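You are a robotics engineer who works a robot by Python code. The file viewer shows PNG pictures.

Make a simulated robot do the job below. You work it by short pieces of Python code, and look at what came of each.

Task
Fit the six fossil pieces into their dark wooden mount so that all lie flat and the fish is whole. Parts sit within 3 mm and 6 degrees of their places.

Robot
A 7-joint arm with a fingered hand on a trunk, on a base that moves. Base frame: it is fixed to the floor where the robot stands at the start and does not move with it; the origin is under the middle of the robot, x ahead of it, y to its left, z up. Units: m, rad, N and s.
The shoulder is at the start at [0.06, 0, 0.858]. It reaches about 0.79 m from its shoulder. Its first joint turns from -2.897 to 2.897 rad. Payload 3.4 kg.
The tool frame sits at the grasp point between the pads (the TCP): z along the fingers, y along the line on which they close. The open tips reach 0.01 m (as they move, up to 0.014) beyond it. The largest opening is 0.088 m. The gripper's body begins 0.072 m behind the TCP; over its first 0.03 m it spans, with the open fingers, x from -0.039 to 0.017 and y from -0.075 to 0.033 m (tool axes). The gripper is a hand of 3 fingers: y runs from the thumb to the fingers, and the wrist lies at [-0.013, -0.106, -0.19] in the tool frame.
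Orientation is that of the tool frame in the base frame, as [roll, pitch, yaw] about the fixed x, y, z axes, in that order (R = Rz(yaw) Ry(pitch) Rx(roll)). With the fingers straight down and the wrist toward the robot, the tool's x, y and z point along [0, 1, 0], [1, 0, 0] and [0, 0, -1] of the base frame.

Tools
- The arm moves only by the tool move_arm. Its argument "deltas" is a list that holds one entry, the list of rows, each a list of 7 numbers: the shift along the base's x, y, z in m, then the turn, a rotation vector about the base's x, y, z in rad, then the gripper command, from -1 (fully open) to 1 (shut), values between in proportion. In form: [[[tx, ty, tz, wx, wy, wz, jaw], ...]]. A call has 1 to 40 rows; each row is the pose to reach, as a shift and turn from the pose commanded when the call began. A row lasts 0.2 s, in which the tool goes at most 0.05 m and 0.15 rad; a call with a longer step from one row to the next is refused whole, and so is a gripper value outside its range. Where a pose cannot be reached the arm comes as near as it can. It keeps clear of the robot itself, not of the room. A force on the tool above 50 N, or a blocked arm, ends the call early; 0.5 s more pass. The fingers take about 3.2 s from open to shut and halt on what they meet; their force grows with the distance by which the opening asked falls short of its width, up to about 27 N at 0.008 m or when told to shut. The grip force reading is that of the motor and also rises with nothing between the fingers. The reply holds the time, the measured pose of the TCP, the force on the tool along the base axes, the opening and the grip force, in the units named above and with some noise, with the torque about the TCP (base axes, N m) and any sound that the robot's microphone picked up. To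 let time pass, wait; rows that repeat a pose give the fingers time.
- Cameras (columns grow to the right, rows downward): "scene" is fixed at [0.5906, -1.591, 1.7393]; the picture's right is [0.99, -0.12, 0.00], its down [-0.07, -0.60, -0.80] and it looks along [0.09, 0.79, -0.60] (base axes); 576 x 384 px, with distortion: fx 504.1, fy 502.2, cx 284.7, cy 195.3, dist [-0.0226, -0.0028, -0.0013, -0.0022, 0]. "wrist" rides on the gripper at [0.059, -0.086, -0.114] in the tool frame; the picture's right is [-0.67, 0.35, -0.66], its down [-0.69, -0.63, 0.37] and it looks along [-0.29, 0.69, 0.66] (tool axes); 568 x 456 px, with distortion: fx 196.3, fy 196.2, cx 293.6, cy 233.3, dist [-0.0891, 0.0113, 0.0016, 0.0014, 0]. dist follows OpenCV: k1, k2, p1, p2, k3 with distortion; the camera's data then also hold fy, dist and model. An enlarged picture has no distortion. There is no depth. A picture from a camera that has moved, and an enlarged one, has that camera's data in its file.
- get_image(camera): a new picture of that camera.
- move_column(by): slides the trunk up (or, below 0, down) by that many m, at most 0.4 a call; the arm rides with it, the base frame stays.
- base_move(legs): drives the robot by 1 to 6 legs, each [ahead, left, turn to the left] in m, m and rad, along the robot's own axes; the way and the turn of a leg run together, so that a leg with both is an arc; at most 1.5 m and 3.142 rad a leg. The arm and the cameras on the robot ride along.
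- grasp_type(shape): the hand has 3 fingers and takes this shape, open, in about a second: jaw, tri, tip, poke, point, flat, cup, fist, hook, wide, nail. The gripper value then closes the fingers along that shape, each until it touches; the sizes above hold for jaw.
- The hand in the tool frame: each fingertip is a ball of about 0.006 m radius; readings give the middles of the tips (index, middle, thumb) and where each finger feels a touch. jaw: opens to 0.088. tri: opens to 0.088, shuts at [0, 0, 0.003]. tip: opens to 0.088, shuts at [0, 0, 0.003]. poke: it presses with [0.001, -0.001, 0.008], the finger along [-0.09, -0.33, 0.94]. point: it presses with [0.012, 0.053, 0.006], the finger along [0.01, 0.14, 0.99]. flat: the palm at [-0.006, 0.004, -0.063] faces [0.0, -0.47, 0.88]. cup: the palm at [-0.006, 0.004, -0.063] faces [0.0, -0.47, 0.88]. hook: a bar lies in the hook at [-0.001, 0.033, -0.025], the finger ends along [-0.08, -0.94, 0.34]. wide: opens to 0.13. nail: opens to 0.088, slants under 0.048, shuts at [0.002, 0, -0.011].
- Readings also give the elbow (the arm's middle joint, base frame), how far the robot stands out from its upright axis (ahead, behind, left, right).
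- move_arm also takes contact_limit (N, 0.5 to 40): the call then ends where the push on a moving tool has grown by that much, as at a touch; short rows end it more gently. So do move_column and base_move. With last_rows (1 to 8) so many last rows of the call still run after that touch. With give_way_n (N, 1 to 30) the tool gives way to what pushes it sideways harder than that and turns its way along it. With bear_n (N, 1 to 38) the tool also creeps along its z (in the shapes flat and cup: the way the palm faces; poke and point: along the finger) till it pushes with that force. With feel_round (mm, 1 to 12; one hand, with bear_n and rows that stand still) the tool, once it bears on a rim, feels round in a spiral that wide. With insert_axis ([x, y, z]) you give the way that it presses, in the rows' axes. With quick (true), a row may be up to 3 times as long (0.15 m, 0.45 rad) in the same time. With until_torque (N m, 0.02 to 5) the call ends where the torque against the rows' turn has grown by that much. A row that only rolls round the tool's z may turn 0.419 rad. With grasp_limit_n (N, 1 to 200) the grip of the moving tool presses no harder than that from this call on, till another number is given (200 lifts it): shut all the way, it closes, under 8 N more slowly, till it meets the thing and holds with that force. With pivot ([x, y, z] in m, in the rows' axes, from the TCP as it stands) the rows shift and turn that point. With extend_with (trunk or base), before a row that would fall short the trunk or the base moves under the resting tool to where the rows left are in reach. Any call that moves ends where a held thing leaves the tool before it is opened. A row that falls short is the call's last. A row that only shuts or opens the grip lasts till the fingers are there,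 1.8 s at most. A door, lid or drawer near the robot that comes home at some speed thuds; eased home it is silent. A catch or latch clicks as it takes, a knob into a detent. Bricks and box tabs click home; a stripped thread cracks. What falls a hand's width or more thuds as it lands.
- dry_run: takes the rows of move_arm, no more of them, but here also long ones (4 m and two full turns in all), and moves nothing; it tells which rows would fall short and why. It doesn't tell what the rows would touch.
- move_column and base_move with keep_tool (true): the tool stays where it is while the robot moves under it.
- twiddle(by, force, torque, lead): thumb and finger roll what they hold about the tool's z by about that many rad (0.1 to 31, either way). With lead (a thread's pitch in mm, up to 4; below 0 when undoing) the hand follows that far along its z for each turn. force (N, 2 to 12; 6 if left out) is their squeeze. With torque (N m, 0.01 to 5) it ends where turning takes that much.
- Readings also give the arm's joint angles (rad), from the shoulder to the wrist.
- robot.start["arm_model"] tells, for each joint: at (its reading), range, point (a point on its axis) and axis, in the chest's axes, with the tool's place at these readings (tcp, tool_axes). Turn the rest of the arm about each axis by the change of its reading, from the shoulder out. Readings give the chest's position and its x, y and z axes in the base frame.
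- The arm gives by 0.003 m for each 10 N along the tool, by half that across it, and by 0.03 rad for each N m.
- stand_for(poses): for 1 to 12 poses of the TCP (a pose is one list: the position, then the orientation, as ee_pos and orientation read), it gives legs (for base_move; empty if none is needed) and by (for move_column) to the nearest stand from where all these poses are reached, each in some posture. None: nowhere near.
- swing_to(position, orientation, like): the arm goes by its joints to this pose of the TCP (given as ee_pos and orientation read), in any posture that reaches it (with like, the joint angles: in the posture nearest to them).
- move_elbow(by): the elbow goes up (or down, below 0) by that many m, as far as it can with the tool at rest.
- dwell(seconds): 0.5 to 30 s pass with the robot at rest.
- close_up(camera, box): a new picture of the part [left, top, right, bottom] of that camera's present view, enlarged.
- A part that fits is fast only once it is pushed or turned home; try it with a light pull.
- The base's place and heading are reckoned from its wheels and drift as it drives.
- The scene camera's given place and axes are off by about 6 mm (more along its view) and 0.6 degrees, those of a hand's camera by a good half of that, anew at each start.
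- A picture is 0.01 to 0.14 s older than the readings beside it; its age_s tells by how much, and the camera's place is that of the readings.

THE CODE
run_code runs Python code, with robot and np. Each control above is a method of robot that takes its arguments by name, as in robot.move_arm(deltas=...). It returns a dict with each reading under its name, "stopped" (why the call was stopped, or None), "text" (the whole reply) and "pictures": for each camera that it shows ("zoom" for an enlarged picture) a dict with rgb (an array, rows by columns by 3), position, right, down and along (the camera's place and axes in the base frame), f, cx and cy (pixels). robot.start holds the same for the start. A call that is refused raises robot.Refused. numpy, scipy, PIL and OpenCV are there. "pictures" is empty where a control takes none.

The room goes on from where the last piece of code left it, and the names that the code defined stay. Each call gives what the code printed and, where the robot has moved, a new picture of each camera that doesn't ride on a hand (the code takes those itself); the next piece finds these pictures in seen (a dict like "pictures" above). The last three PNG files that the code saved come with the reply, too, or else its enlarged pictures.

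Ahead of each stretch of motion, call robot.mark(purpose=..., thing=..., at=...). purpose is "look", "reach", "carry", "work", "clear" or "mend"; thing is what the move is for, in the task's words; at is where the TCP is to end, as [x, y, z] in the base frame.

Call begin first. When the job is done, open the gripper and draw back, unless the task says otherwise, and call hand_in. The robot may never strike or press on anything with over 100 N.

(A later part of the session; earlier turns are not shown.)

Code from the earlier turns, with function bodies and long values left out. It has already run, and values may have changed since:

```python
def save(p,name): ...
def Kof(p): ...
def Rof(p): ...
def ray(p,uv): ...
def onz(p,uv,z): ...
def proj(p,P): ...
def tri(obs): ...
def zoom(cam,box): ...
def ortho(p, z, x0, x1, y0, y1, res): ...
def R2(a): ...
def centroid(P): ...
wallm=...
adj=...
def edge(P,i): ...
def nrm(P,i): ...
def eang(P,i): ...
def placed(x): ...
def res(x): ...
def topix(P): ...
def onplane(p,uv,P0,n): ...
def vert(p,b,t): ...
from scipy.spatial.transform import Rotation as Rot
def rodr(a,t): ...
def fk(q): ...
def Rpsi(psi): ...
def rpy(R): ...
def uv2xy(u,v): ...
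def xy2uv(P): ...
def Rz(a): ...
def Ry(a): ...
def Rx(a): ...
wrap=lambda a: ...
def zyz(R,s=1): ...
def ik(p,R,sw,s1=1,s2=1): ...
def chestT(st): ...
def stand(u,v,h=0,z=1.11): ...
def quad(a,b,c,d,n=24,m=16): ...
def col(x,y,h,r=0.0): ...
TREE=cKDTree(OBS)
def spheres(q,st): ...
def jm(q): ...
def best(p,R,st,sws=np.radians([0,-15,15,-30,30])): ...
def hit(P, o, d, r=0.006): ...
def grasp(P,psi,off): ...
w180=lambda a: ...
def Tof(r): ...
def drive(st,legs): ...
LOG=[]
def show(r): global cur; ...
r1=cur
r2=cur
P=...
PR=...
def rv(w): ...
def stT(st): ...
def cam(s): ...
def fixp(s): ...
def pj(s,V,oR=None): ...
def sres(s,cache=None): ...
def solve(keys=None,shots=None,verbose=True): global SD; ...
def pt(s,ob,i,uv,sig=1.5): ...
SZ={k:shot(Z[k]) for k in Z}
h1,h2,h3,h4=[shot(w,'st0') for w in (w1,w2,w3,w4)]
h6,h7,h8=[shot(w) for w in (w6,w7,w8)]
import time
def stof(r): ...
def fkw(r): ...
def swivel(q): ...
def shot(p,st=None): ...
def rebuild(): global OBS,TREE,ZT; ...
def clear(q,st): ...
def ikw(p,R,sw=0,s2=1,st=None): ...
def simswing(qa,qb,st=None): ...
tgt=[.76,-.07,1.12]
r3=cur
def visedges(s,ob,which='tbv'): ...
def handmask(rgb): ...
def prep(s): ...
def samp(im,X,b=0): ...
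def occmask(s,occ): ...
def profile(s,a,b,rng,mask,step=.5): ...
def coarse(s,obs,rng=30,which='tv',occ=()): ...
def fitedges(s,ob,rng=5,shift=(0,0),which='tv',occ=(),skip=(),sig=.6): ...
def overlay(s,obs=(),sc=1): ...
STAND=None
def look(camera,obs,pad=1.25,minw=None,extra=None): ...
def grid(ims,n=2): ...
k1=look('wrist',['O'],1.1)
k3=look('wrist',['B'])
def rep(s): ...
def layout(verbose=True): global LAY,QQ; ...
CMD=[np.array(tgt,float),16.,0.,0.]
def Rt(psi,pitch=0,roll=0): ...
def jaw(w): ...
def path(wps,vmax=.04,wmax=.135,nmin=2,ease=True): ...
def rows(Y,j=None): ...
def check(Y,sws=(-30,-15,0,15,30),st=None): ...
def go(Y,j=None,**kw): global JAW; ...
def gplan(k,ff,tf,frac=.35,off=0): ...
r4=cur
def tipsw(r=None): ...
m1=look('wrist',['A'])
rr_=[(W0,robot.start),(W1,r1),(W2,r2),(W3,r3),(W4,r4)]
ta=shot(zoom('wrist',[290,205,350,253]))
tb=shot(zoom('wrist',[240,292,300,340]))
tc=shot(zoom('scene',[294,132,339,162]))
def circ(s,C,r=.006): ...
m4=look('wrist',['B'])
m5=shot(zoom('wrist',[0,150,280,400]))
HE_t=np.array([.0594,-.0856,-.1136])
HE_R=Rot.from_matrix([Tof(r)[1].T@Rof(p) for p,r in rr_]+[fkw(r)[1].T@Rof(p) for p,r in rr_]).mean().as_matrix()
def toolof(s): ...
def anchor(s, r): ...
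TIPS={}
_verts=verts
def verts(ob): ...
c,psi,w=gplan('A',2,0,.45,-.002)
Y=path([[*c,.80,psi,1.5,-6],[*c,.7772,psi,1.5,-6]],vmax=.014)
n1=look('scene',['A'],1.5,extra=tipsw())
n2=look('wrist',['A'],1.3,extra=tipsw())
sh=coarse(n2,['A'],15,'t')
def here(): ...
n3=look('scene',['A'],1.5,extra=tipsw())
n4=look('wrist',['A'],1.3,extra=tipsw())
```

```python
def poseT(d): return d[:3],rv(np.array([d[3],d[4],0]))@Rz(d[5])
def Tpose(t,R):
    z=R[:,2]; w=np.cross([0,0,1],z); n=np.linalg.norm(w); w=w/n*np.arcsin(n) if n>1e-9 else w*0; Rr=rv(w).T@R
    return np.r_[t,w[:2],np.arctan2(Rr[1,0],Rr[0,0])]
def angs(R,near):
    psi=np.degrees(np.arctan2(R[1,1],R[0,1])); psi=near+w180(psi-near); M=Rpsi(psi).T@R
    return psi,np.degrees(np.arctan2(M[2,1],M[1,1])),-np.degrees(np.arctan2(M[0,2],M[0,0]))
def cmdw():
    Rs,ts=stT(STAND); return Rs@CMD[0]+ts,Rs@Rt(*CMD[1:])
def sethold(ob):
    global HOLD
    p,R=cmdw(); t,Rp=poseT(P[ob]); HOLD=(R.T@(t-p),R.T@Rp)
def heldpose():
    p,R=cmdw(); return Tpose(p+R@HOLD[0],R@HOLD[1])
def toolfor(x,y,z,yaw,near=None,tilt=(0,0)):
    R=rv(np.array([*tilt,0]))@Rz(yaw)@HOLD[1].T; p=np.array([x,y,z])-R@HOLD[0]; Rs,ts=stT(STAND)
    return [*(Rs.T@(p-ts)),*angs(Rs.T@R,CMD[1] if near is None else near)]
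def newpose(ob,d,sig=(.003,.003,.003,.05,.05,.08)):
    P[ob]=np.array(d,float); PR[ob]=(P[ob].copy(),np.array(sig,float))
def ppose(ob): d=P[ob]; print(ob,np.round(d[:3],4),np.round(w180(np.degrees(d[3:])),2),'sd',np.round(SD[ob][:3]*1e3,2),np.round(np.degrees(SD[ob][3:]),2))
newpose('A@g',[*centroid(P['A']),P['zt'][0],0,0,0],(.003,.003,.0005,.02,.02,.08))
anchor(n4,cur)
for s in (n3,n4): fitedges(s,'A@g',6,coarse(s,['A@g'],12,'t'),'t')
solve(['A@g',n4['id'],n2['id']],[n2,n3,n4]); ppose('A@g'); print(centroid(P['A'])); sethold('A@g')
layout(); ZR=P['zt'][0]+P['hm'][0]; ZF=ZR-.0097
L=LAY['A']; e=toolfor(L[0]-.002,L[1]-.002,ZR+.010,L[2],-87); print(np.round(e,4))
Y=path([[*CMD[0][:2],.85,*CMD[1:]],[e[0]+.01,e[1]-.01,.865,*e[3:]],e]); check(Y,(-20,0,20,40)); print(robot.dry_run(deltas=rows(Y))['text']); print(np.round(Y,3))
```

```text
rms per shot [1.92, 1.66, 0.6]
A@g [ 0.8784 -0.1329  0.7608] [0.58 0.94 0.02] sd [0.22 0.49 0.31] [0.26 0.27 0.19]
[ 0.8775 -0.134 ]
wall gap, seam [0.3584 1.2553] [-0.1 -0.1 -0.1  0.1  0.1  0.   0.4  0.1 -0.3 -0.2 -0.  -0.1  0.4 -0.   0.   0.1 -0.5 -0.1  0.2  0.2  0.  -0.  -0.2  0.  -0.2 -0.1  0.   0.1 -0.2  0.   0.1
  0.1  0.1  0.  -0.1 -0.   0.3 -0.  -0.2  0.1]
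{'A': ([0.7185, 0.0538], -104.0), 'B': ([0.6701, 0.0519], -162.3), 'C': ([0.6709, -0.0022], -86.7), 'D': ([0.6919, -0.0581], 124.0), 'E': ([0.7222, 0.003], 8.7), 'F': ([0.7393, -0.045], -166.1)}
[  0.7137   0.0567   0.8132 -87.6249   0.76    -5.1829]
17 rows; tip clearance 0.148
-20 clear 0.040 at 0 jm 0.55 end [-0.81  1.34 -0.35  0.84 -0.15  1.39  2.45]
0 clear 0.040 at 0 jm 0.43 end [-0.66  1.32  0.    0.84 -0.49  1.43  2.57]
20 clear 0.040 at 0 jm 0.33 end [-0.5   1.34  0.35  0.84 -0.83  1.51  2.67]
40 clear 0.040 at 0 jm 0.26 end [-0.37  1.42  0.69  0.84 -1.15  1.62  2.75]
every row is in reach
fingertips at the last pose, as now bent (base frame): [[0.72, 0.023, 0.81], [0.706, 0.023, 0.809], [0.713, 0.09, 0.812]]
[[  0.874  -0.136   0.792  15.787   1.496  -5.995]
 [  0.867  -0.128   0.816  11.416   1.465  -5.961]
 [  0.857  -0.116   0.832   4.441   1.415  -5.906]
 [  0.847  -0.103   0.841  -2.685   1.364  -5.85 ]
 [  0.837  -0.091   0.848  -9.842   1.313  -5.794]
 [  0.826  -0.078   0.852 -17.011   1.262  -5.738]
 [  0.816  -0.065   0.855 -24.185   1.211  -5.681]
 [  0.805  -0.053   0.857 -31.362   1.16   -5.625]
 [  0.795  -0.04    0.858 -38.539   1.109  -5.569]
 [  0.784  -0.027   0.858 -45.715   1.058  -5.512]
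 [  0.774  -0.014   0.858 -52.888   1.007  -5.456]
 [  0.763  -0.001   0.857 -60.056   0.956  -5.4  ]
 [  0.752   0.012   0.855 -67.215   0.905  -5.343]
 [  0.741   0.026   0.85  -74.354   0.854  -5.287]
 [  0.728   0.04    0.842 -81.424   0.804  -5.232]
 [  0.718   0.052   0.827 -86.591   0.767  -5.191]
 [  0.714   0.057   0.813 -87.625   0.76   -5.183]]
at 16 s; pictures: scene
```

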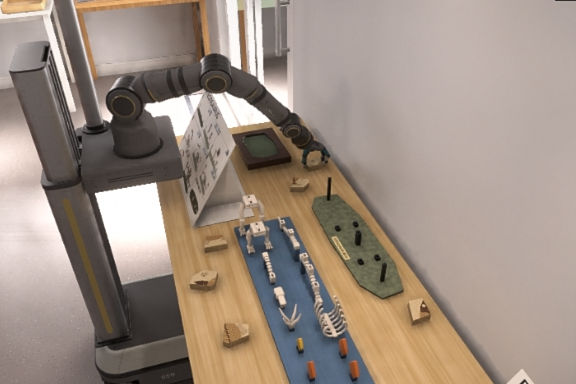

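```python
robot.mark(purpose='carry',thing='fossil piece with the upper tail tip',at=[0.716,0.059,0.795])
go(Y)
def measure(ob,occ=(),rng=20,extra=()):
    newpose(ob,heldpose())
    a=look('wrist',[ob],1.35); b=look('wrist',['O'],1.05); c=look('scene',['O',ob],1.08); d=look('scene',[ob],1.3)
    anchor(a,cur)
    for s in (a,b,c,d): prep(s)
    for s in (b,c):
        sh=coarse(s,['O','M'],10,'t',[ob,*occ]); print('mount shift',sh)
        fitedges(s,'O',4,sh,'t',[ob,*occ]); fitedges(s,'M',2.5,sh,'t',[ob,*occ])
    solve([a['id']],[b],False)
    for s in (a,d):
        sh=coarse(s,[ob],rng,'t',occ); print('piece shift',sh); fitedges(s,ob,6,sh,'t',occ)
    solve([ob,a['id']],[a,b,c,d])
    for s in (a,d): fitedges(s,ob,2.5,(0,0),'tbv',occ)
    fitedges(a,'M',2.5,(0,0),'t',[ob,*occ]); fitedges(a,'O',2.5,(0,0),'t',[ob,*occ])
    solve([ob,a['id']],[a,b,c,d]); ppose(ob); print('expected',np.round(PR[ob][0][:3],4),np.round(w180(np.degrees(PR[ob][0][3:])),2))
    save(grid([overlay(s,[ob,'M']) for s in (a,b,c,d)]),'a.png'); save(grid([s['p']['rgb'] for s in (a,b,c,d)]),'b.png'); return a,b,c,d
MA=measure('A@h')
for s in MA+(n2,n3): rep(s)
```

```text
time_s: 20.2
ee_pos: [0.7141, 0.0571, 0.8132]
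orientation: [-3.129, -0.089, 0.038]
ft_force: [0.2, 0.2, -1.0]
moment: [0.0, 0.01, 0.0]
gripper_width: 0.053
grasp_force: 10.0
shape: jaw
fingertips: [[0.0051, 0.0322, 0.0033], [-0.0089, 0.0336, 0.0025], [-0.0001, -0.0333, 0.0019]]
touch: [[0.006, 0.0298, 0.0042], [-0.0095, 0.0286, 0.003], [-0.0002, -0.0296, 0.0022]]
joint angles: [-1.065, 1.555, -1.066, 0.85, 0.6, 1.452, 2.169]
elbow: [0.4309, -0.0006, 1.1016]
joints allow a turn about the tool's z of: [0.349, -2.618]
trunk travel left (down, up): [-0.586, 0.004]
robot x, y, heading: [0.2598, -0.2488, 0.175]
stands out: [0.581, 0.277, 0.387, 0.269]
chest position: [0.2576, -0.2467, 1.1132]
chest axes: [[0.9852, 0.1715, 0.0001], [-0.1715, 0.9852, -0.0013], [-0.0003, 0.0013, 1.0]]
err mm [ 0.4  0.4 -0. ] deg [-0.04  0.08 -0.13] swivel -63 clear 0.035
mount shift [-1. -2.]
mount shift [0. 0.]
piece shift [-1.  2.]
piece shift [-3. -6.]
rms per shot [2.06, 0.44, 0.99, 1.76]
rms per shot [1.32, 0.68, 0.99, 1.85]
A@h [0.7159 0.0537 0.7981] [  -0.38    1.71 -103.93] sd [0.1  0.19 0.16] [0.26 0.26 0.15]
expected [0.7165 0.0518 0.7968] [   0.      0.   -103.98]
A@h 0 1 [ 0.3 -2.9]; A@h 4 5 [0.9 0.7]; A@h 0 4 [-0.1 -0.8]; A@h 2 3 [-0.3  0.3]; A@h 3 0 [-1.1  0.3]; A@h 7 4 [-0.7  0.9]; A@h 3 7 [0.3 0.1]; M 3 4 [-0.3  0.5]; M 4 5 [ 0.7 -0.3]; M 5 6 [-0.7  1.3]; M 6 0 [0.1 0.6]; O 0 1 [0.3 0.1]; 
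O 0 1 [-0.1 -0.1]; O 1 2 [ 0. -0.]; O 3 0 [-0.5 -0.5]; M 2 3 [ 0.  -0.5]; M 3 4 [0.1 0.4]; M 4 5 [0.9 0.4]; M 5 6 [-0.5 -0. ]; M 6 0 [-0.3 -0.6]; 
O 0 1 [-1.  -1.8]; O 1 2 [-0.3 -0.1]; O 2 3 [-0.1  0.5]; O 3 0 [0.2 0.3]; M 0 1 [-0.9 -0.5]; M 1 2 [ 0.1 -0.2]; M 2 3 [-0.6 -0. ]; M 3 4 [-0.2  0.1]; M 5 6 [ 0.4 -0.2]; M 6 0 [-0.2 -0.7]; 
A@h 2 3 [-2.6  0.3]; A@h 6 7 [2.2 1.9]; A@h 3 0 [ 0.1 -0.2]; A@h 3 7 [-0.6 -0.6]; 
A 0 1 [ 0.  -0.1]; A 2 3 [-2.6  1. ]; A 3 0 [ 0.3 -0.1]; 
A@g 0 1 [-0.3 -0.6]; A@g 1 2 [ 0.2 -0.5]; A@g 2 3 [-2.6 -0.2]; A@g 3 0 [-0.  -0.8];
at 20 s; pictures: scene, a.png, b.png
```

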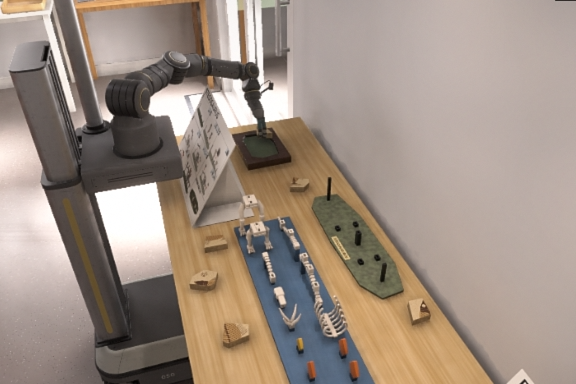

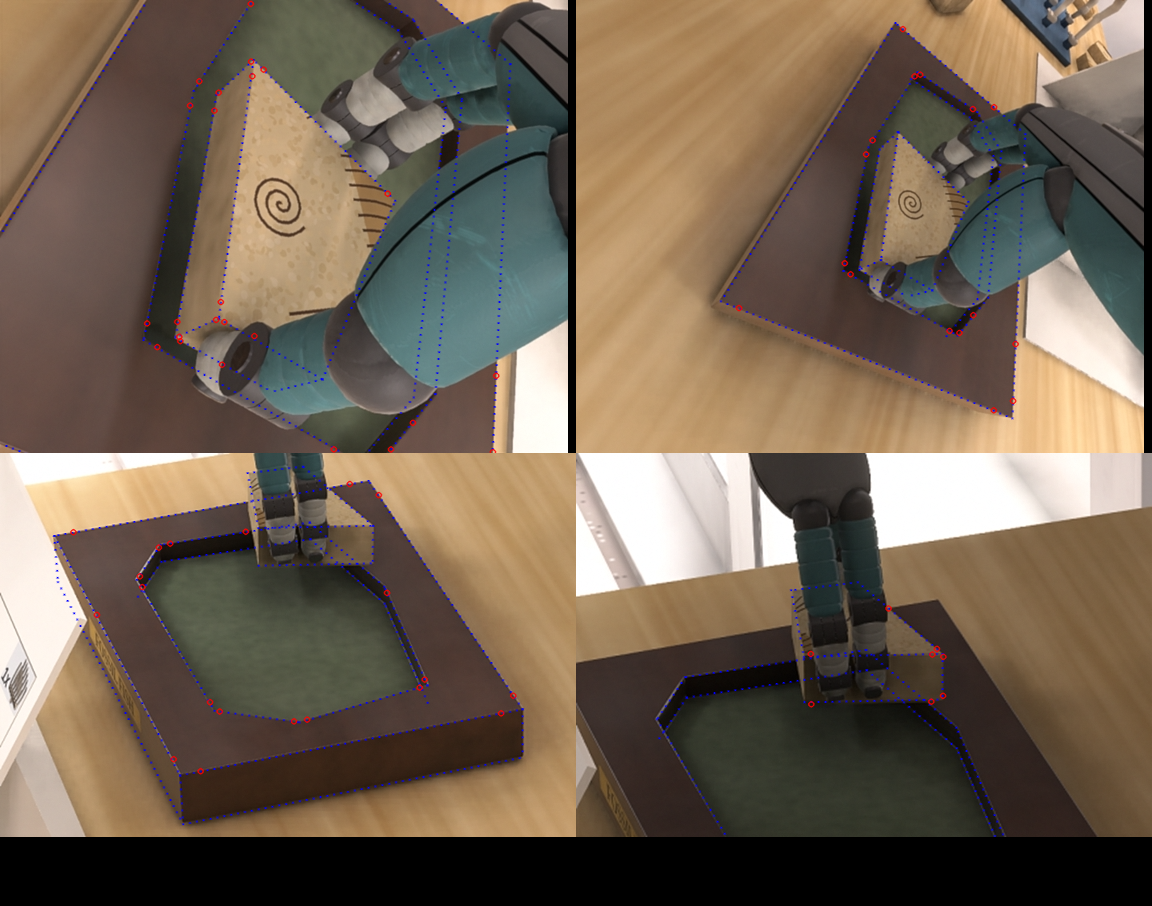

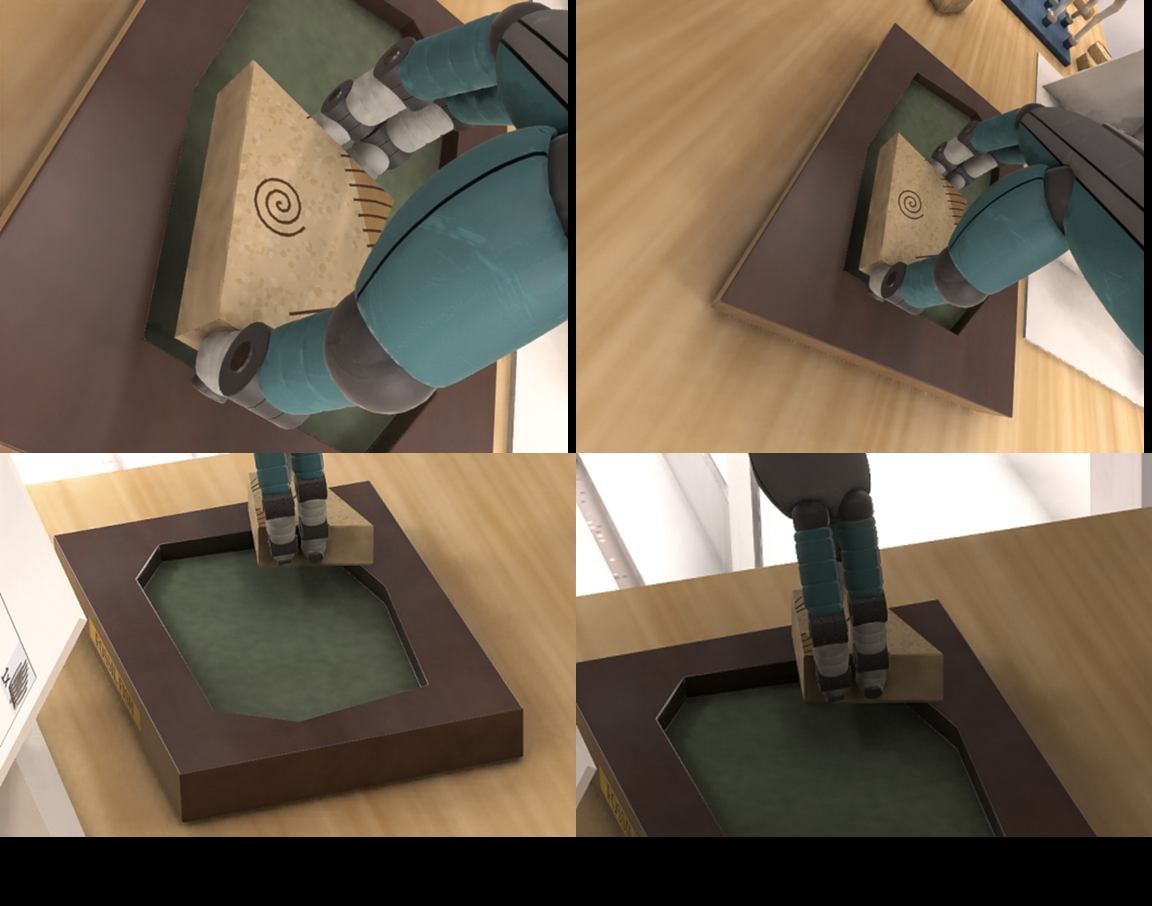

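```python
def jac(q):
    p,R,pts,axs=fk(q); return p,R,np.vstack([np.cross(axs,p-pts).T,axs.T])
def simik(q,Y,start,st=None,Wt=None,sub=6,k0=0,qrest=None):
    c,Rc=chestT(st or stof(cur)); q=np.array(q,float); out=[]; prev=np.array(start,float); Wi=np.eye(7) if Wt is None else np.diag(1/np.array(Wt))
    for y in Y:
        for f in np.arange(1,sub+1)/sub:
            yy=prev+(y-prev)*f; pt_=Rc.T@(yy[:3]-c); Rt_=Rc.T@Rt(*yy[3:])
            for it in range(2):
                p,R,J=jac(q); E=Rt_@R.T; e=np.r_[pt_-p,(E[2,1]-E[1,2])/2,(E[0,2]-E[2,0])/2,(E[1,0]-E[0,1])/2]
                Jp=Wi@J.T@np.linalg.inv(J@Wi@J.T+1e-6*np.eye(6)); q=q+Jp@e
                if k0 and it==0: q=q+(np.eye(7)-Jp@J)@(qrest-q)*k0
        out.append(q.copy()); prev=y
    return np.array(out)
Ycarry=Y.copy(); qg=np.array(LOG[-2]['joint angles'])
startc=[.8746,-.1369,.7772,16.4,1.5,-6]
qs=simik(qg,Ycarry,startc); print(np.round(qs[-1],3),cur['joint angles']); print([round(np.degrees(swivel(q))) for q in qs]); print([round(clear(q,stof(cur))*1e3) for q in qs])
sv=[CMD[0].copy(),*CMD[1:]]; CMD[:]=[np.array(tgt),16.,0.,0.]; Y1=path([[.8706,-.1396,.93,16.4,3,-5],[.8756,-.1396,.822,16.4,3,-5]]); CMD[:]=sv
qs=simik(r3['joint angles'],Y1,[*tgt,16,0,0]); print(np.round(qs[-1],3),r4['joint angles'])
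Pp,r=spheres(np.array(cur['joint angles']),stof(cur)); print(np.round(TREE.query(Pp)[0]*1e3),r)
save(zoom('scene',[140,35,290,135]),'a.png')
```

```text
[-1.077  1.563 -1.087  0.858  0.621  1.452  2.163] [-1.065, 1.555, -1.066, 0.85, 0.6, 1.452, 2.169]
[17, 11, 1, -8, -18, -28, -37, -44, -50, -55, -59, -61, -63, -64, -65, -65, -65]
[40, 44, 53, 62, 72, 83, 82, 72, 62, 54, 49, 48, 49, 50, 48, 42, 35]
[ 0.293  1.05   0.304  1.371 -0.084  0.189 -0.217] [0.291, 1.047, 0.302, 1.374, -0.066, 0.188, -0.236]
[200. 165. 131.  79.  75.  77.  85.  96. 111. 127. 145. 163. 182. 201. 173. 177. 150. 161. 167. 183. 195. 258.] [0.055 0.055 0.055 0.04  0.04  0.04  0.04  0.04  0.04  0.04  0.04  0.04  0.04  0.045 0.012 0.018 0.018 0.025 0.032 0.036 0.036 0.025]
at 20 s; pictures: a.png
```

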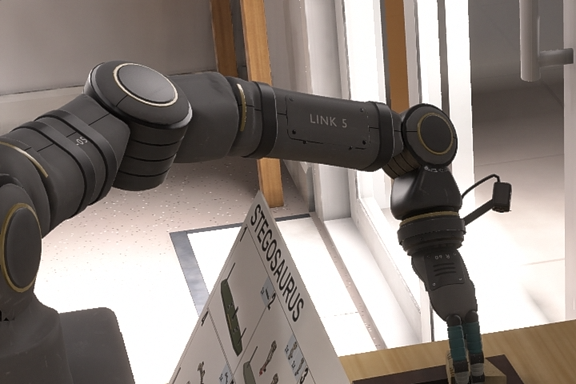

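```python
def check(Y,q=None,start=None,st=None,quiet=False):
    st=st or stof(cur); qs=simik(cur['joint angles'] if q is None else q,Y,[*CMD[0],*CMD[1:]] if start is None else start,st)
    cl=[clear(q,st) for q in qs]
    if not quiet:
        print(len(Y),'rows; swivel',[round(np.degrees(swivel(q))) for q in qs]); print(' clear',[round(c*1e3) for c in cl],'jm %.2f'%min(map(jm,qs)),'minq4 %.2f'%qs[:,3].min(),'maxdq %.2f'%np.abs(np.diff(qs,axis=0)).max() if len(qs)>1 else '','end',np.round(qs[-1],2),'tcp clear %.3f'%TREE.query(Y[:,:3]-[0,0,.01])[0].min())
    return qs,np.array(cl)
for s in (m4,k3,h7,SZ['B']): s['obs']=[o for o in s['obs'] if not(o[0]=='B' and o[1]==4 and o[2]==5)]
pt(m4,'B',10,(684,300),4); pt(m4,'B',11,(689,335),6)
MA[0]['obs']=[o for o in MA[0]['obs'] if not(o[0]=='A@h' and (o[1],o[2])==(0,1))]
t=time.time(); solve(); print(time.time()-t)
for k in ('sc','wc','zt','hm','dm','hp',MA[0]['id']): print(k,P[k],SD[k])
for k in 'ABM': print(k,centroid(P[k]),np.round(np.linalg.norm(np.roll(P[k],-1,0)-P[k],axis=1)*1e3,1))
ppose('A@h'); layout()
def gaps(k,V,others={}):
    out=[]
    for kk,i,j in wallm:
        if kk==k: out.append(('wall%d'%j,[round(float((P['M'][j]-q)@nrm(P['M'],j))*1e3,2) for q in edge(V,i)]))
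    for a,i,b,j in adj:
        if b==k: a,i,b,j=b,j,a,i
        if a==k and b in others: out.append((b,[round(float((q-others[b][j])@nrm(others[b],j))*1e3,2) for q in edge(V,i)]))
    return out
def at(k,d): return (P[k]-centroid(P[k]))@R2(d[2]).T+d[:2]
def foot(ob): V=verts(ob); return V[len(V)//2:,:2]
print(gaps('A',foot('A@h')),gaps('A',at('A',LAY['A'])))
for s in MA: rep(s)
```

```text
rms per shot [0.64, 1.21, 0.54, 0.62, 0.54, 0.36, 0.66, 0.18, 0.11, 0.23, 0.52, 0.38, 0.49, 0.07, 0.11, 0.41, 0.44, 0.73, 0.64, 0.54, 0.57, 0.69, 0.52, 0.74, 49.08, 0.55, 1.31, 1.28, 0.25, 0.61, 0.55, 0.6, 1.34]
4.148189306259155
sc [ 0.0003  0.0005 -0.0079  0.0037  0.006   0.0118] [0.0036 0.0018 0.0029 0.001  0.0019 0.0016]
wc [-0.003  -0.0016 -0.0051  0.0045  0.001  -0.0072] [0.0005 0.0004 0.0006 0.0015 0.0016 0.0019]
zt [0.7612] [0.0005]
hm [0.0258] [0.0002]
dm [0.0093] [0.0004]
hp [0.0202] [0.0001]
n0.7598_0.1429_0.9325 [ 0.0001  0.0002 -0.     -0.0003  0.0006 -0.0012] [0.0004 0.0004 0.0004 0.0014 0.0015 0.0014]
A [ 0.8778 -0.1341] [27.1 53.6 53.7 66.8]
B [ 0.8078 -0.2507] [45.5 32.8 18.8 51.4  7.3 50.6]
M [ 0.7015 -0.0011] [124.2  39.8  64.6  91.   71.2  73.8  34.1]
A@h [0.716  0.0534 0.7982] [  -0.72    2.   -104.06] sd [0.41 0.48 0.51] [0.34 0.25 0.2 ]
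wall gap, seam [0.3454 1.216 ] [-0.1 -0.1 -0.   0.1  0.1  0.   0.4  0.  -0.2 -0.1 -0.1 -0.1  0.4 -0.   0.1  0.2 -0.4 -0.1  0.2  0.3 -0.1  0.  -0.2  0.1 -0.2 -0.1 -0.   0.1 -0.2  0.   0.1
  0.1  0.2 -0.  -0.2  0.1  0.2  0.  -0.1  0. ]
{'A': ([0.7189, 0.0535], -103.9), 'B': ([0.6705, 0.0516], -162.4), 'C': ([0.6712, -0.0024], -86.8), 'D': ([0.6921, -0.0583], 123.9), 'E': ([0.7225, 0.0028], 8.5), 'F': ([0.7395, -0.0452], -166.2)}
[('wall5', [-0.04, -0.0]), ('wall4', [2.94, 3.01])] [('wall5', [0.27, 0.39]), ('wall4', [0.15, 0.42])]
A@h 4 5 [0.3 0.3]; A@h 0 4 [ 0.2 -0.4]; A@h 2 3 [-0.  -0.3]; A@h 3 0 [-1.  -0.2]; A@h 7 4 [-0.2  0.9]; A@h 3 7 [0.2 0.3]; M 3 4 [-0.3  0.3]; M 4 5 [ 0.2 -0.3]; M 5 6 [-0.2  0.8]; M 6 0 [0.  0.5]; O 0 1 [0.2 0.1]; 
O 0 1 [-0.2 -0.2]; O 1 2 [0.1 0.1]; O 3 0 [-0.2 -0.4]; M 2 3 [ 0.1 -0.4]; M 3 4 [0.2 0.3]; M 4 5 [0.6 0.4]; M 5 6 [-0.3 -0.3]; M 6 0 [-0.3 -0.6]; 
O 0 1 [-0.4 -1.1]; O 1 2 [-0.1 -0.1]; O 2 3 [-0.1  0.3]; O 3 0 [0.3 0.2]; M 0 1 [-0.4 -0.2]; M 1 2 [ 0.2 -0.1]; M 2 3 [-0.5 -0. ]; M 3 4 [-0.3 -0.2]; M 5 6 [ 0.3 -0.4]; M 6 0 [-0.  -0.5]; 
A@h 2 3 [-1.5  0.2]; A@h 6 7 [2.9 1.4]; A@h 3 0 [ 0.  -0.1]; A@h 3 7 [-0.2 -0.4];
at 20 s; pictures: none, as the robot has not moved
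```

```python
m4['obs']=[o for o in m4['obs'] if o[2] is not None]; pt(m4,'B',10,(116,300),4); pt(m4,'B',11,(121,335),6)
solve(verbose=False); layout(False); ppose('A@h'); sethold('A@h')
ZR=P['zt'][0]+P['hm'][0]; ZF=ZR-.0097
def cornershift(walls,g):
    N=np.array([nrm(P['M'],j) for j in walls]); return np.linalg.lstsq(N,-np.ones(len(walls))*g,rcond=None)[0]
L=LAY['A']; o=cornershift([4,5],.0014); print(o,gaps('A',at('A',L)))
Y=np.array([toolfor(*(L[:2]+o*f),z,L[2]) for f,z in [(1,ZR+.008),(1,ZR+.004),(1,ZR+.001),(1,ZR-.002),(.5,ZR-.004),(0,ZR-.006),(0,ZR-.007),(0,ZR-.008),(0,ZR-.009)]]); print(np.round(Y,4)); check(Y)
go(Y,contact_limit=2.5)
MA2=measure('A@d',rng=10); print(gaps('A',foot('A@d')),ZR,ZF)
```

```text
A@h [0.716  0.0534 0.7982] [  -0.72    2.   -104.06] sd [0.41 0.48 0.51] [0.34 0.25 0.2 ]
[-0.0008 -0.0015] [('wall5', [0.27, 0.39]), ('wall4', [0.15, 0.42])]
[[  0.7152   0.055    0.81   -87.4207   1.3953  -7.2132]
 [  0.7152   0.055    0.806  -87.4207   1.3953  -7.2132]
 [  0.7152   0.055    0.803  -87.4207   1.3953  -7.2132]
 [  0.7152   0.055    0.8    -87.4207   1.3953  -7.2132]
 [  0.7156   0.0558   0.798  -87.4207   1.3953  -7.2132]
 [  0.7161   0.0566   0.796  -87.4207   1.3953  -7.2132]
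 [  0.7161   0.0566   0.795  -87.4207   1.3953  -7.2132]
 [  0.7161   0.0566   0.794  -87.4207   1.3953  -7.2132]
 [  0.7161   0.0566   0.793  -87.4207   1.3953  -7.2132]]
9 rows; swivel [-64, -64, -64, -64, -64, -64, -64, -64, -64]
 clear [38, 36, 34, 33, 31, 30, 29, 29, 28] jm 0.47 minq4 0.86 maxdq 0.01 end [-1.08  1.59 -1.06  0.86  0.61  1.39  2.21] tcp clear 0.146
time_s: 22.2
ee_pos: [0.7154, 0.0559, 0.7966]
orientation: [-3.117, -0.125, 0.038]
ft_force: [-0.1, -0.6, -0.6]
moment: [0.01, 0.02, -0.01]
gripper_width: 0.0527
grasp_force: 9.7
shape: jaw
fingertips: [[0.0046, 0.0336, 0.0028], [-0.0089, 0.0336, 0.0025], [-0.0001, -0.0333, 0.0019]]
touch: [[0.0054, 0.0304, 0.0042], [-0.009, 0.029, 0.0026], [-0.0009, -0.0288, 0.0013]]
joint angles: [-1.077, 1.581, -1.058, 0.866, 0.607, 1.391, 2.203]
elbow: [0.4268, -0.0027, 1.0953]
joints allow a turn about the tool's z of: [0.349, -4.538]
trunk travel left (down, up): [-0.587, 0.003]
robot x, y, heading: [0.2598, -0.2488, 0.175]
stands out: [0.578, 0.277, 0.386, 0.269]
chest position: [0.2576, -0.2467, 1.1132]
chest axes: [[0.9852, 0.1714, 0.0001], [-0.1714, 0.9852, -0.0013], [-0.0003, 0.0012, 1.0]]
stopped in row 8: the force on the tool changed by as much as was asked; the commanded pose now lies on the row's line, as far along as the tool got
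STOPPED stopped in row 8: the force on the tool changed by as much as was asked; the commanded pose now lies on the row's line, as far along as the tool got
err mm [0. 0. 0.] deg [ 0.    0.05 -0.23] swivel -64 clear 0.030
mount shift [ 1. -1.]
mount shift [0. 0.]
piece shift [-2.  2.]
piece shift [1. 0.]
rms per shot [0.27, 0.41, 0.62, 0.19]
rms per shot [1.31, 0.79, 0.62, 0.74]
A@d [0.7186 0.053  0.7813] [  -0.1    -0.07 -103.63] sd [0.11 0.21 0.16] [0.35 0.24 0.15]
expected [0.7182 0.0528 0.7817] [   0.      0.   -103.89]
[('wall5', [0.64, 0.89]), ('wall4', [0.48, 1.05])] 0.7870373184230036 0.7773373184230036
at 22 s; pictures: scene, a.png, b.png
```

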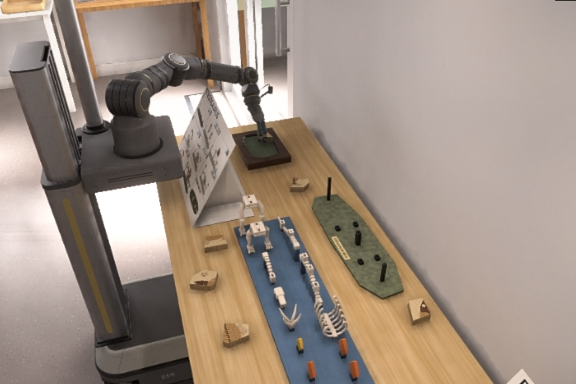

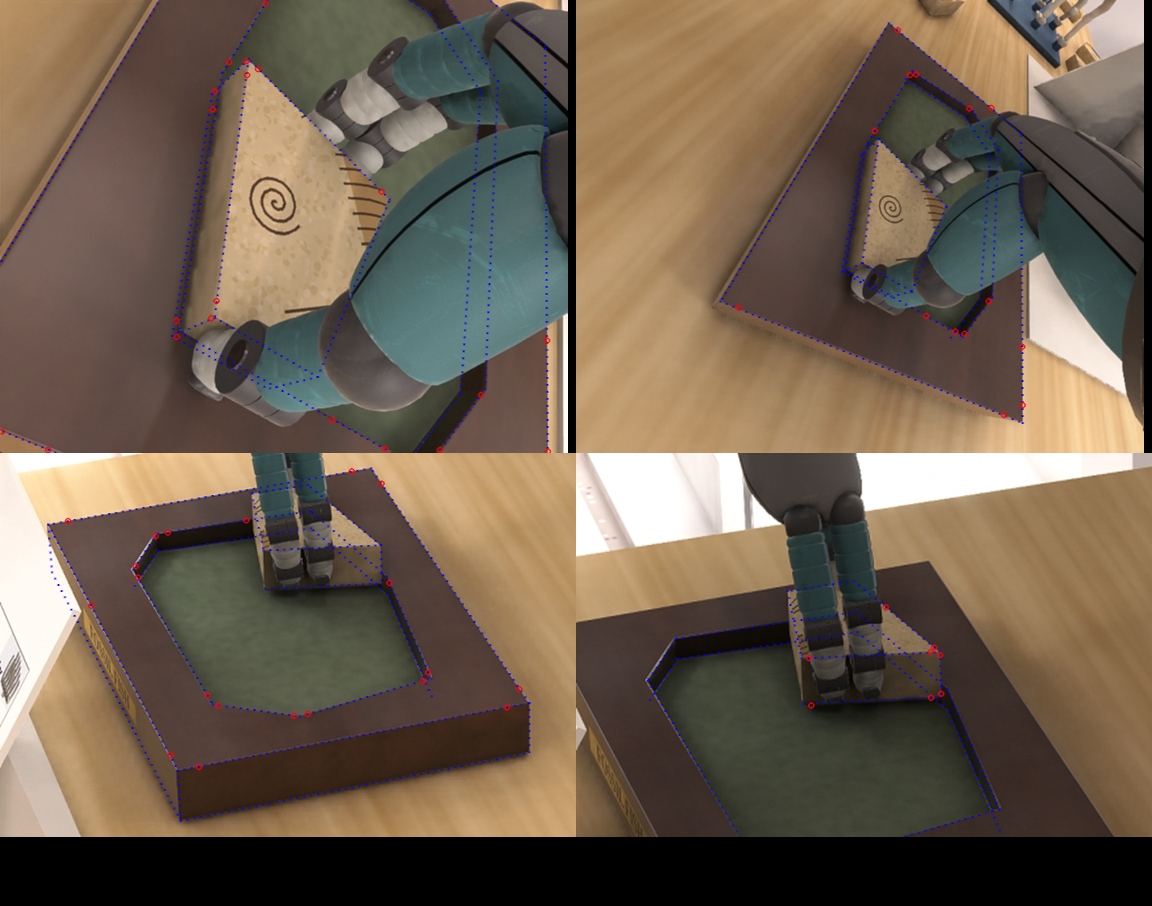

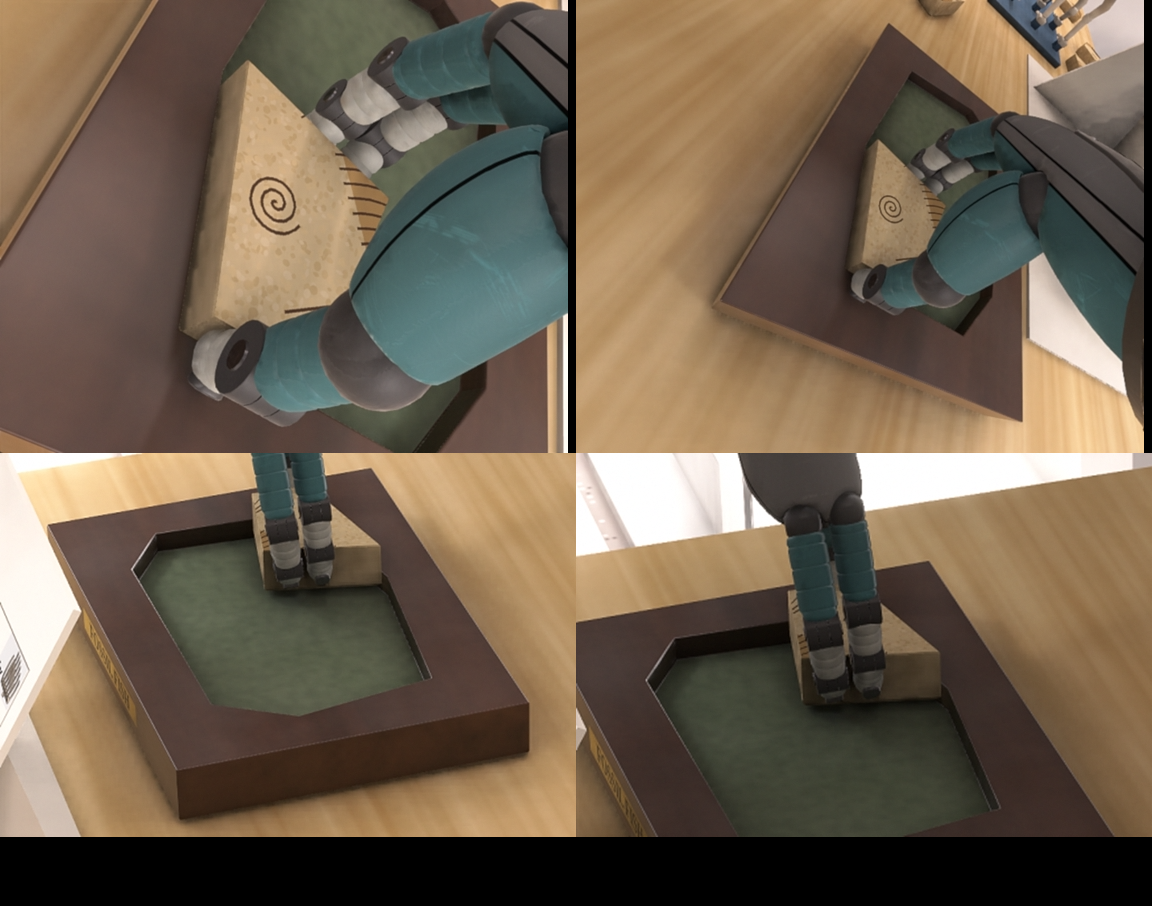

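```python
sethold('A@d'); d=P['A@d']
h=here()[0]; a=h.copy(); a[:2]+=[.0004,.0006]; a[3]-=.2
go(np.array([a,a]),np.array([1.,jaw(.070)]))
robot.mark(purpose='clear',thing='fossil piece with the upper tail tip',at=[float(a[0]),float(a[1]),0.835])
b=a.copy(); b[2]=.835; go(path([b],vmax=.025))
def placedfit(k,tag='p',occ=(),init=None,cams=('scene','wrist')):
    ob=k+'@'+tag; P[ob]=np.array(LAY[k] if init is None else init); PR[ob]=(P[ob].copy(),np.array([.003,.003,.08])); ss=[]; keys=[ob]
    for cm_ in cams:
        s=look(cm_,[ob],1.5); ss.append(s); prep(s)
        if cm_=='wrist':
            anchor(s,cur); b=look('wrist',['O'],1.05); ss.append(b); sh=coarse(b,['O','M'],10,'t',[ob,*occ]); fitedges(b,'O',4,sh,'t',[ob,*occ]); fitedges(b,'M',2.5,sh,'t',[ob,*occ]); solve([s['id']],[b],False); keys.append(s['id'])
        fitedges(s,ob,4,coarse(s,[ob],8,'t'),'t')
    solve(keys,ss); print(ob,np.round(P[ob][:2],4),'off mm',np.round((P[ob]-LAY[k])[:2]*1e3,2),'deg %.2f'%np.degrees(wrap(P[ob][2]-LAY[k][2])))
    save(grid([overlay(s,[ob]) for s in ss]+[ss[0]['p']['rgb']]),'a.png'); return ss
PA=placedfit('A'); print(gaps('A',foot('A@p')))
```

```text
time_s: 23.5
ee_pos: [0.7165, 0.057, 0.7962]
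orientation: [-3.116, -0.126, 0.038]
ft_force: [0.3, 1.1, 0.5]
moment: [-0.01, -0.04, -0.01]
gripper_width: 0.0704
grasp_force: 0.1
shape: jaw
fingertips: [[0.0051, 0.0408, 0.0032], [-0.009, 0.04, 0.0026], [0.0007, -0.0417, 0.0032]]
joint angles: [-1.07, 1.583, -1.059, 0.853, 0.606, 1.396, 2.204]
elbow: [0.4262, -0.0025, 1.096]
joints allow a turn about the tool's z of: [0.349, -4.538]
trunk travel left (down, up): [-0.587, 0.003]
robot x, y, heading: [0.2598, -0.2488, 0.175]
stands out: [0.579, 0.277, 0.386, 0.269]
chest position: [0.2576, -0.2467, 1.1132]
chest axes: [[0.9852, 0.1715, 0.0001], [-0.1715, 0.9852, -0.0013], [-0.0003, 0.0012, 1.0]]
err mm [ 0.7  0.5 -0.4] deg [ 0.06 -0.01 -0.02] swivel -64 clear 0.029
time_s: 24.6
ee_pos: [0.7155, 0.0573, 0.8355]
orientation: [-3.116, -0.126, 0.038]
ft_force: [-0.6, -0.3, -0.3]
moment: [0.03, 0.01, -0.02]
gripper_width: 0.0705
grasp_force: 0.1
shape: jaw
fingertips: [[0.0051, 0.0408, 0.0032], [-0.009, 0.04, 0.0026], [-0.0001, -0.0414, 0.0016]]
joint angles: [-1.114, 1.492, -1.077, 0.944, 0.578, 1.417, 2.157]
elbow: [0.4185, 0.0022, 1.1192]
joints allow a turn about the tool's z of: [0.524, -4.712]
trunk travel left (down, up): [-0.587, 0.003]
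robot x, y, heading: [0.2598, -0.2488, 0.175]
stands out: [0.578, 0.277, 0.386, 0.269]
chest position: [0.2575, -0.2467, 1.1132]
chest axes: [[0.9852, 0.1714, 0.0001], [-0.1714, 0.9852, -0.0013], [-0.0004, 0.0012, 1.0]]
err mm [-0.3  0.8  0.5] deg [ 0.06 -0.01 -0.02] swivel -63 clear 0.050
rms per shot [5.58, 2.72, 0.72]
A@p [0.7189 0.0533] off mm [-0.07 -0.15] deg -0.57
[('wall5', [0.51, 0.36]), ('wall4', [0.66, 0.26])]
at 25 s; pictures: scene, a.png
```

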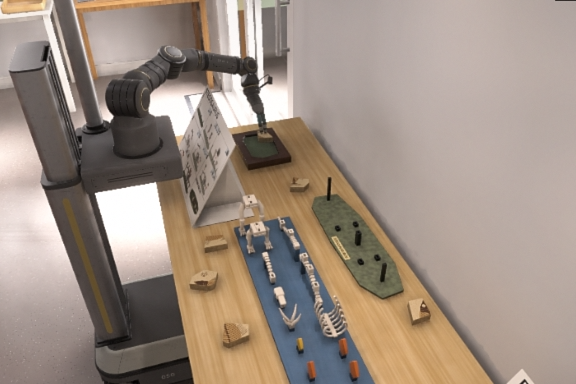

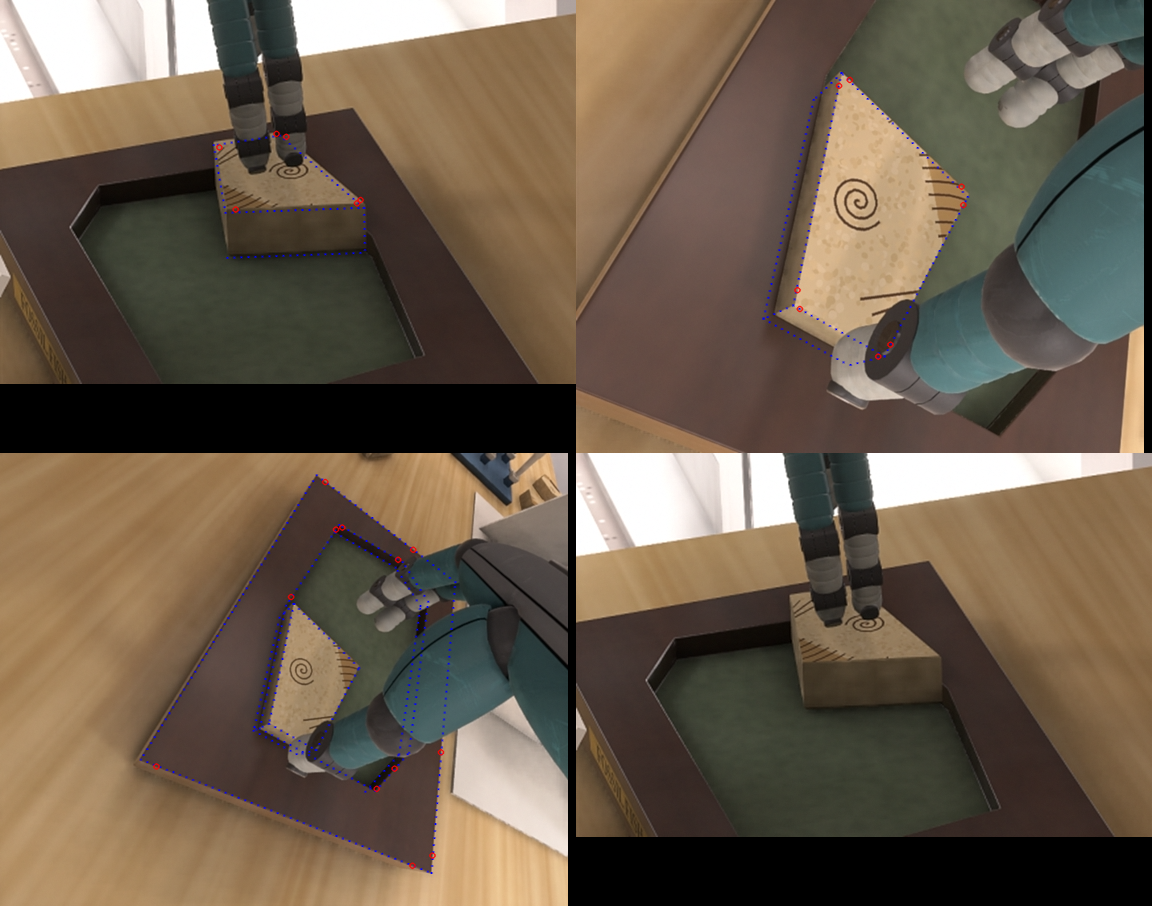

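```python
for s in PA: s['obs']=[o for o in s['obs'] if o[0]!='A@p']
d=P['A@p']; newpose('A@q',[d[0],d[1],ZR-.008,0,0,d[2]])
for it in range(2):
    fitedges(PA[0],'A@q',3,(0,0),'tbv'); fitedges(PA[1],'A@q',3,(0,0),'t')
    solve(['A@q',PA[1]['id']],PA); ppose('A@q')
print('depth',ZR-P['A@q'][2],gaps('A',foot('A@q')))
for s in PA: rep(s)
save(grid([overlay(PA[0],sc=2),overlay(PA[1],sc=2)],1),'a.png')
z=zoom('scene',[246,128,276,148]); save(np.clip(z['rgb'].astype(float)**.7*5.5,0,255).astype(np.uint8),'b.png')
```

```text
rms per shot [1.74, 2.09, 0.35]
A@q [0.7193 0.053  0.7789] [  -0.93   -0.63 -103.99] sd [0.15 0.2  0.14] [0.24 0.29 0.18]
rms per shot [2.99, 2.43, 0.34]
A@q [0.7193 0.0532 0.779 ] [  -0.52   -0.62 -104.11] sd [0.14 0.2  0.14] [0.24 0.3  0.18]
depth 0.007987923691834653 [('wall5', [0.66, 0.68]), ('wall4', [0.06, 0.08])]
A@q 0 1 [ 0.  -5.5]; A@q 2 3 [ 0.1 -0.1]; A@q 6 7 [-0.4 -0.3]; A@q 3 0 [-0.4  1. ]; A@q 3 7 [-0.5  0.2]; 
A@q 0 1 [-0.2  3.8]; A@q 1 2 [-0.5 -0.1]; A@q 2 3 [ 1.2 -0.8]; A@q 3 0 [-0.4 -0.7]; 
O 0 1 [-0.  -0.2]; O 1 2 [0.1 0.3]; O 3 0 [ 0.1 -0.2]; M 2 3 [ 0.  -0.3]; M 3 4 [-0.1  0.4]; M 6 0 [-0.3 -0.2];
at 25 s; pictures: a.png, b.png
```

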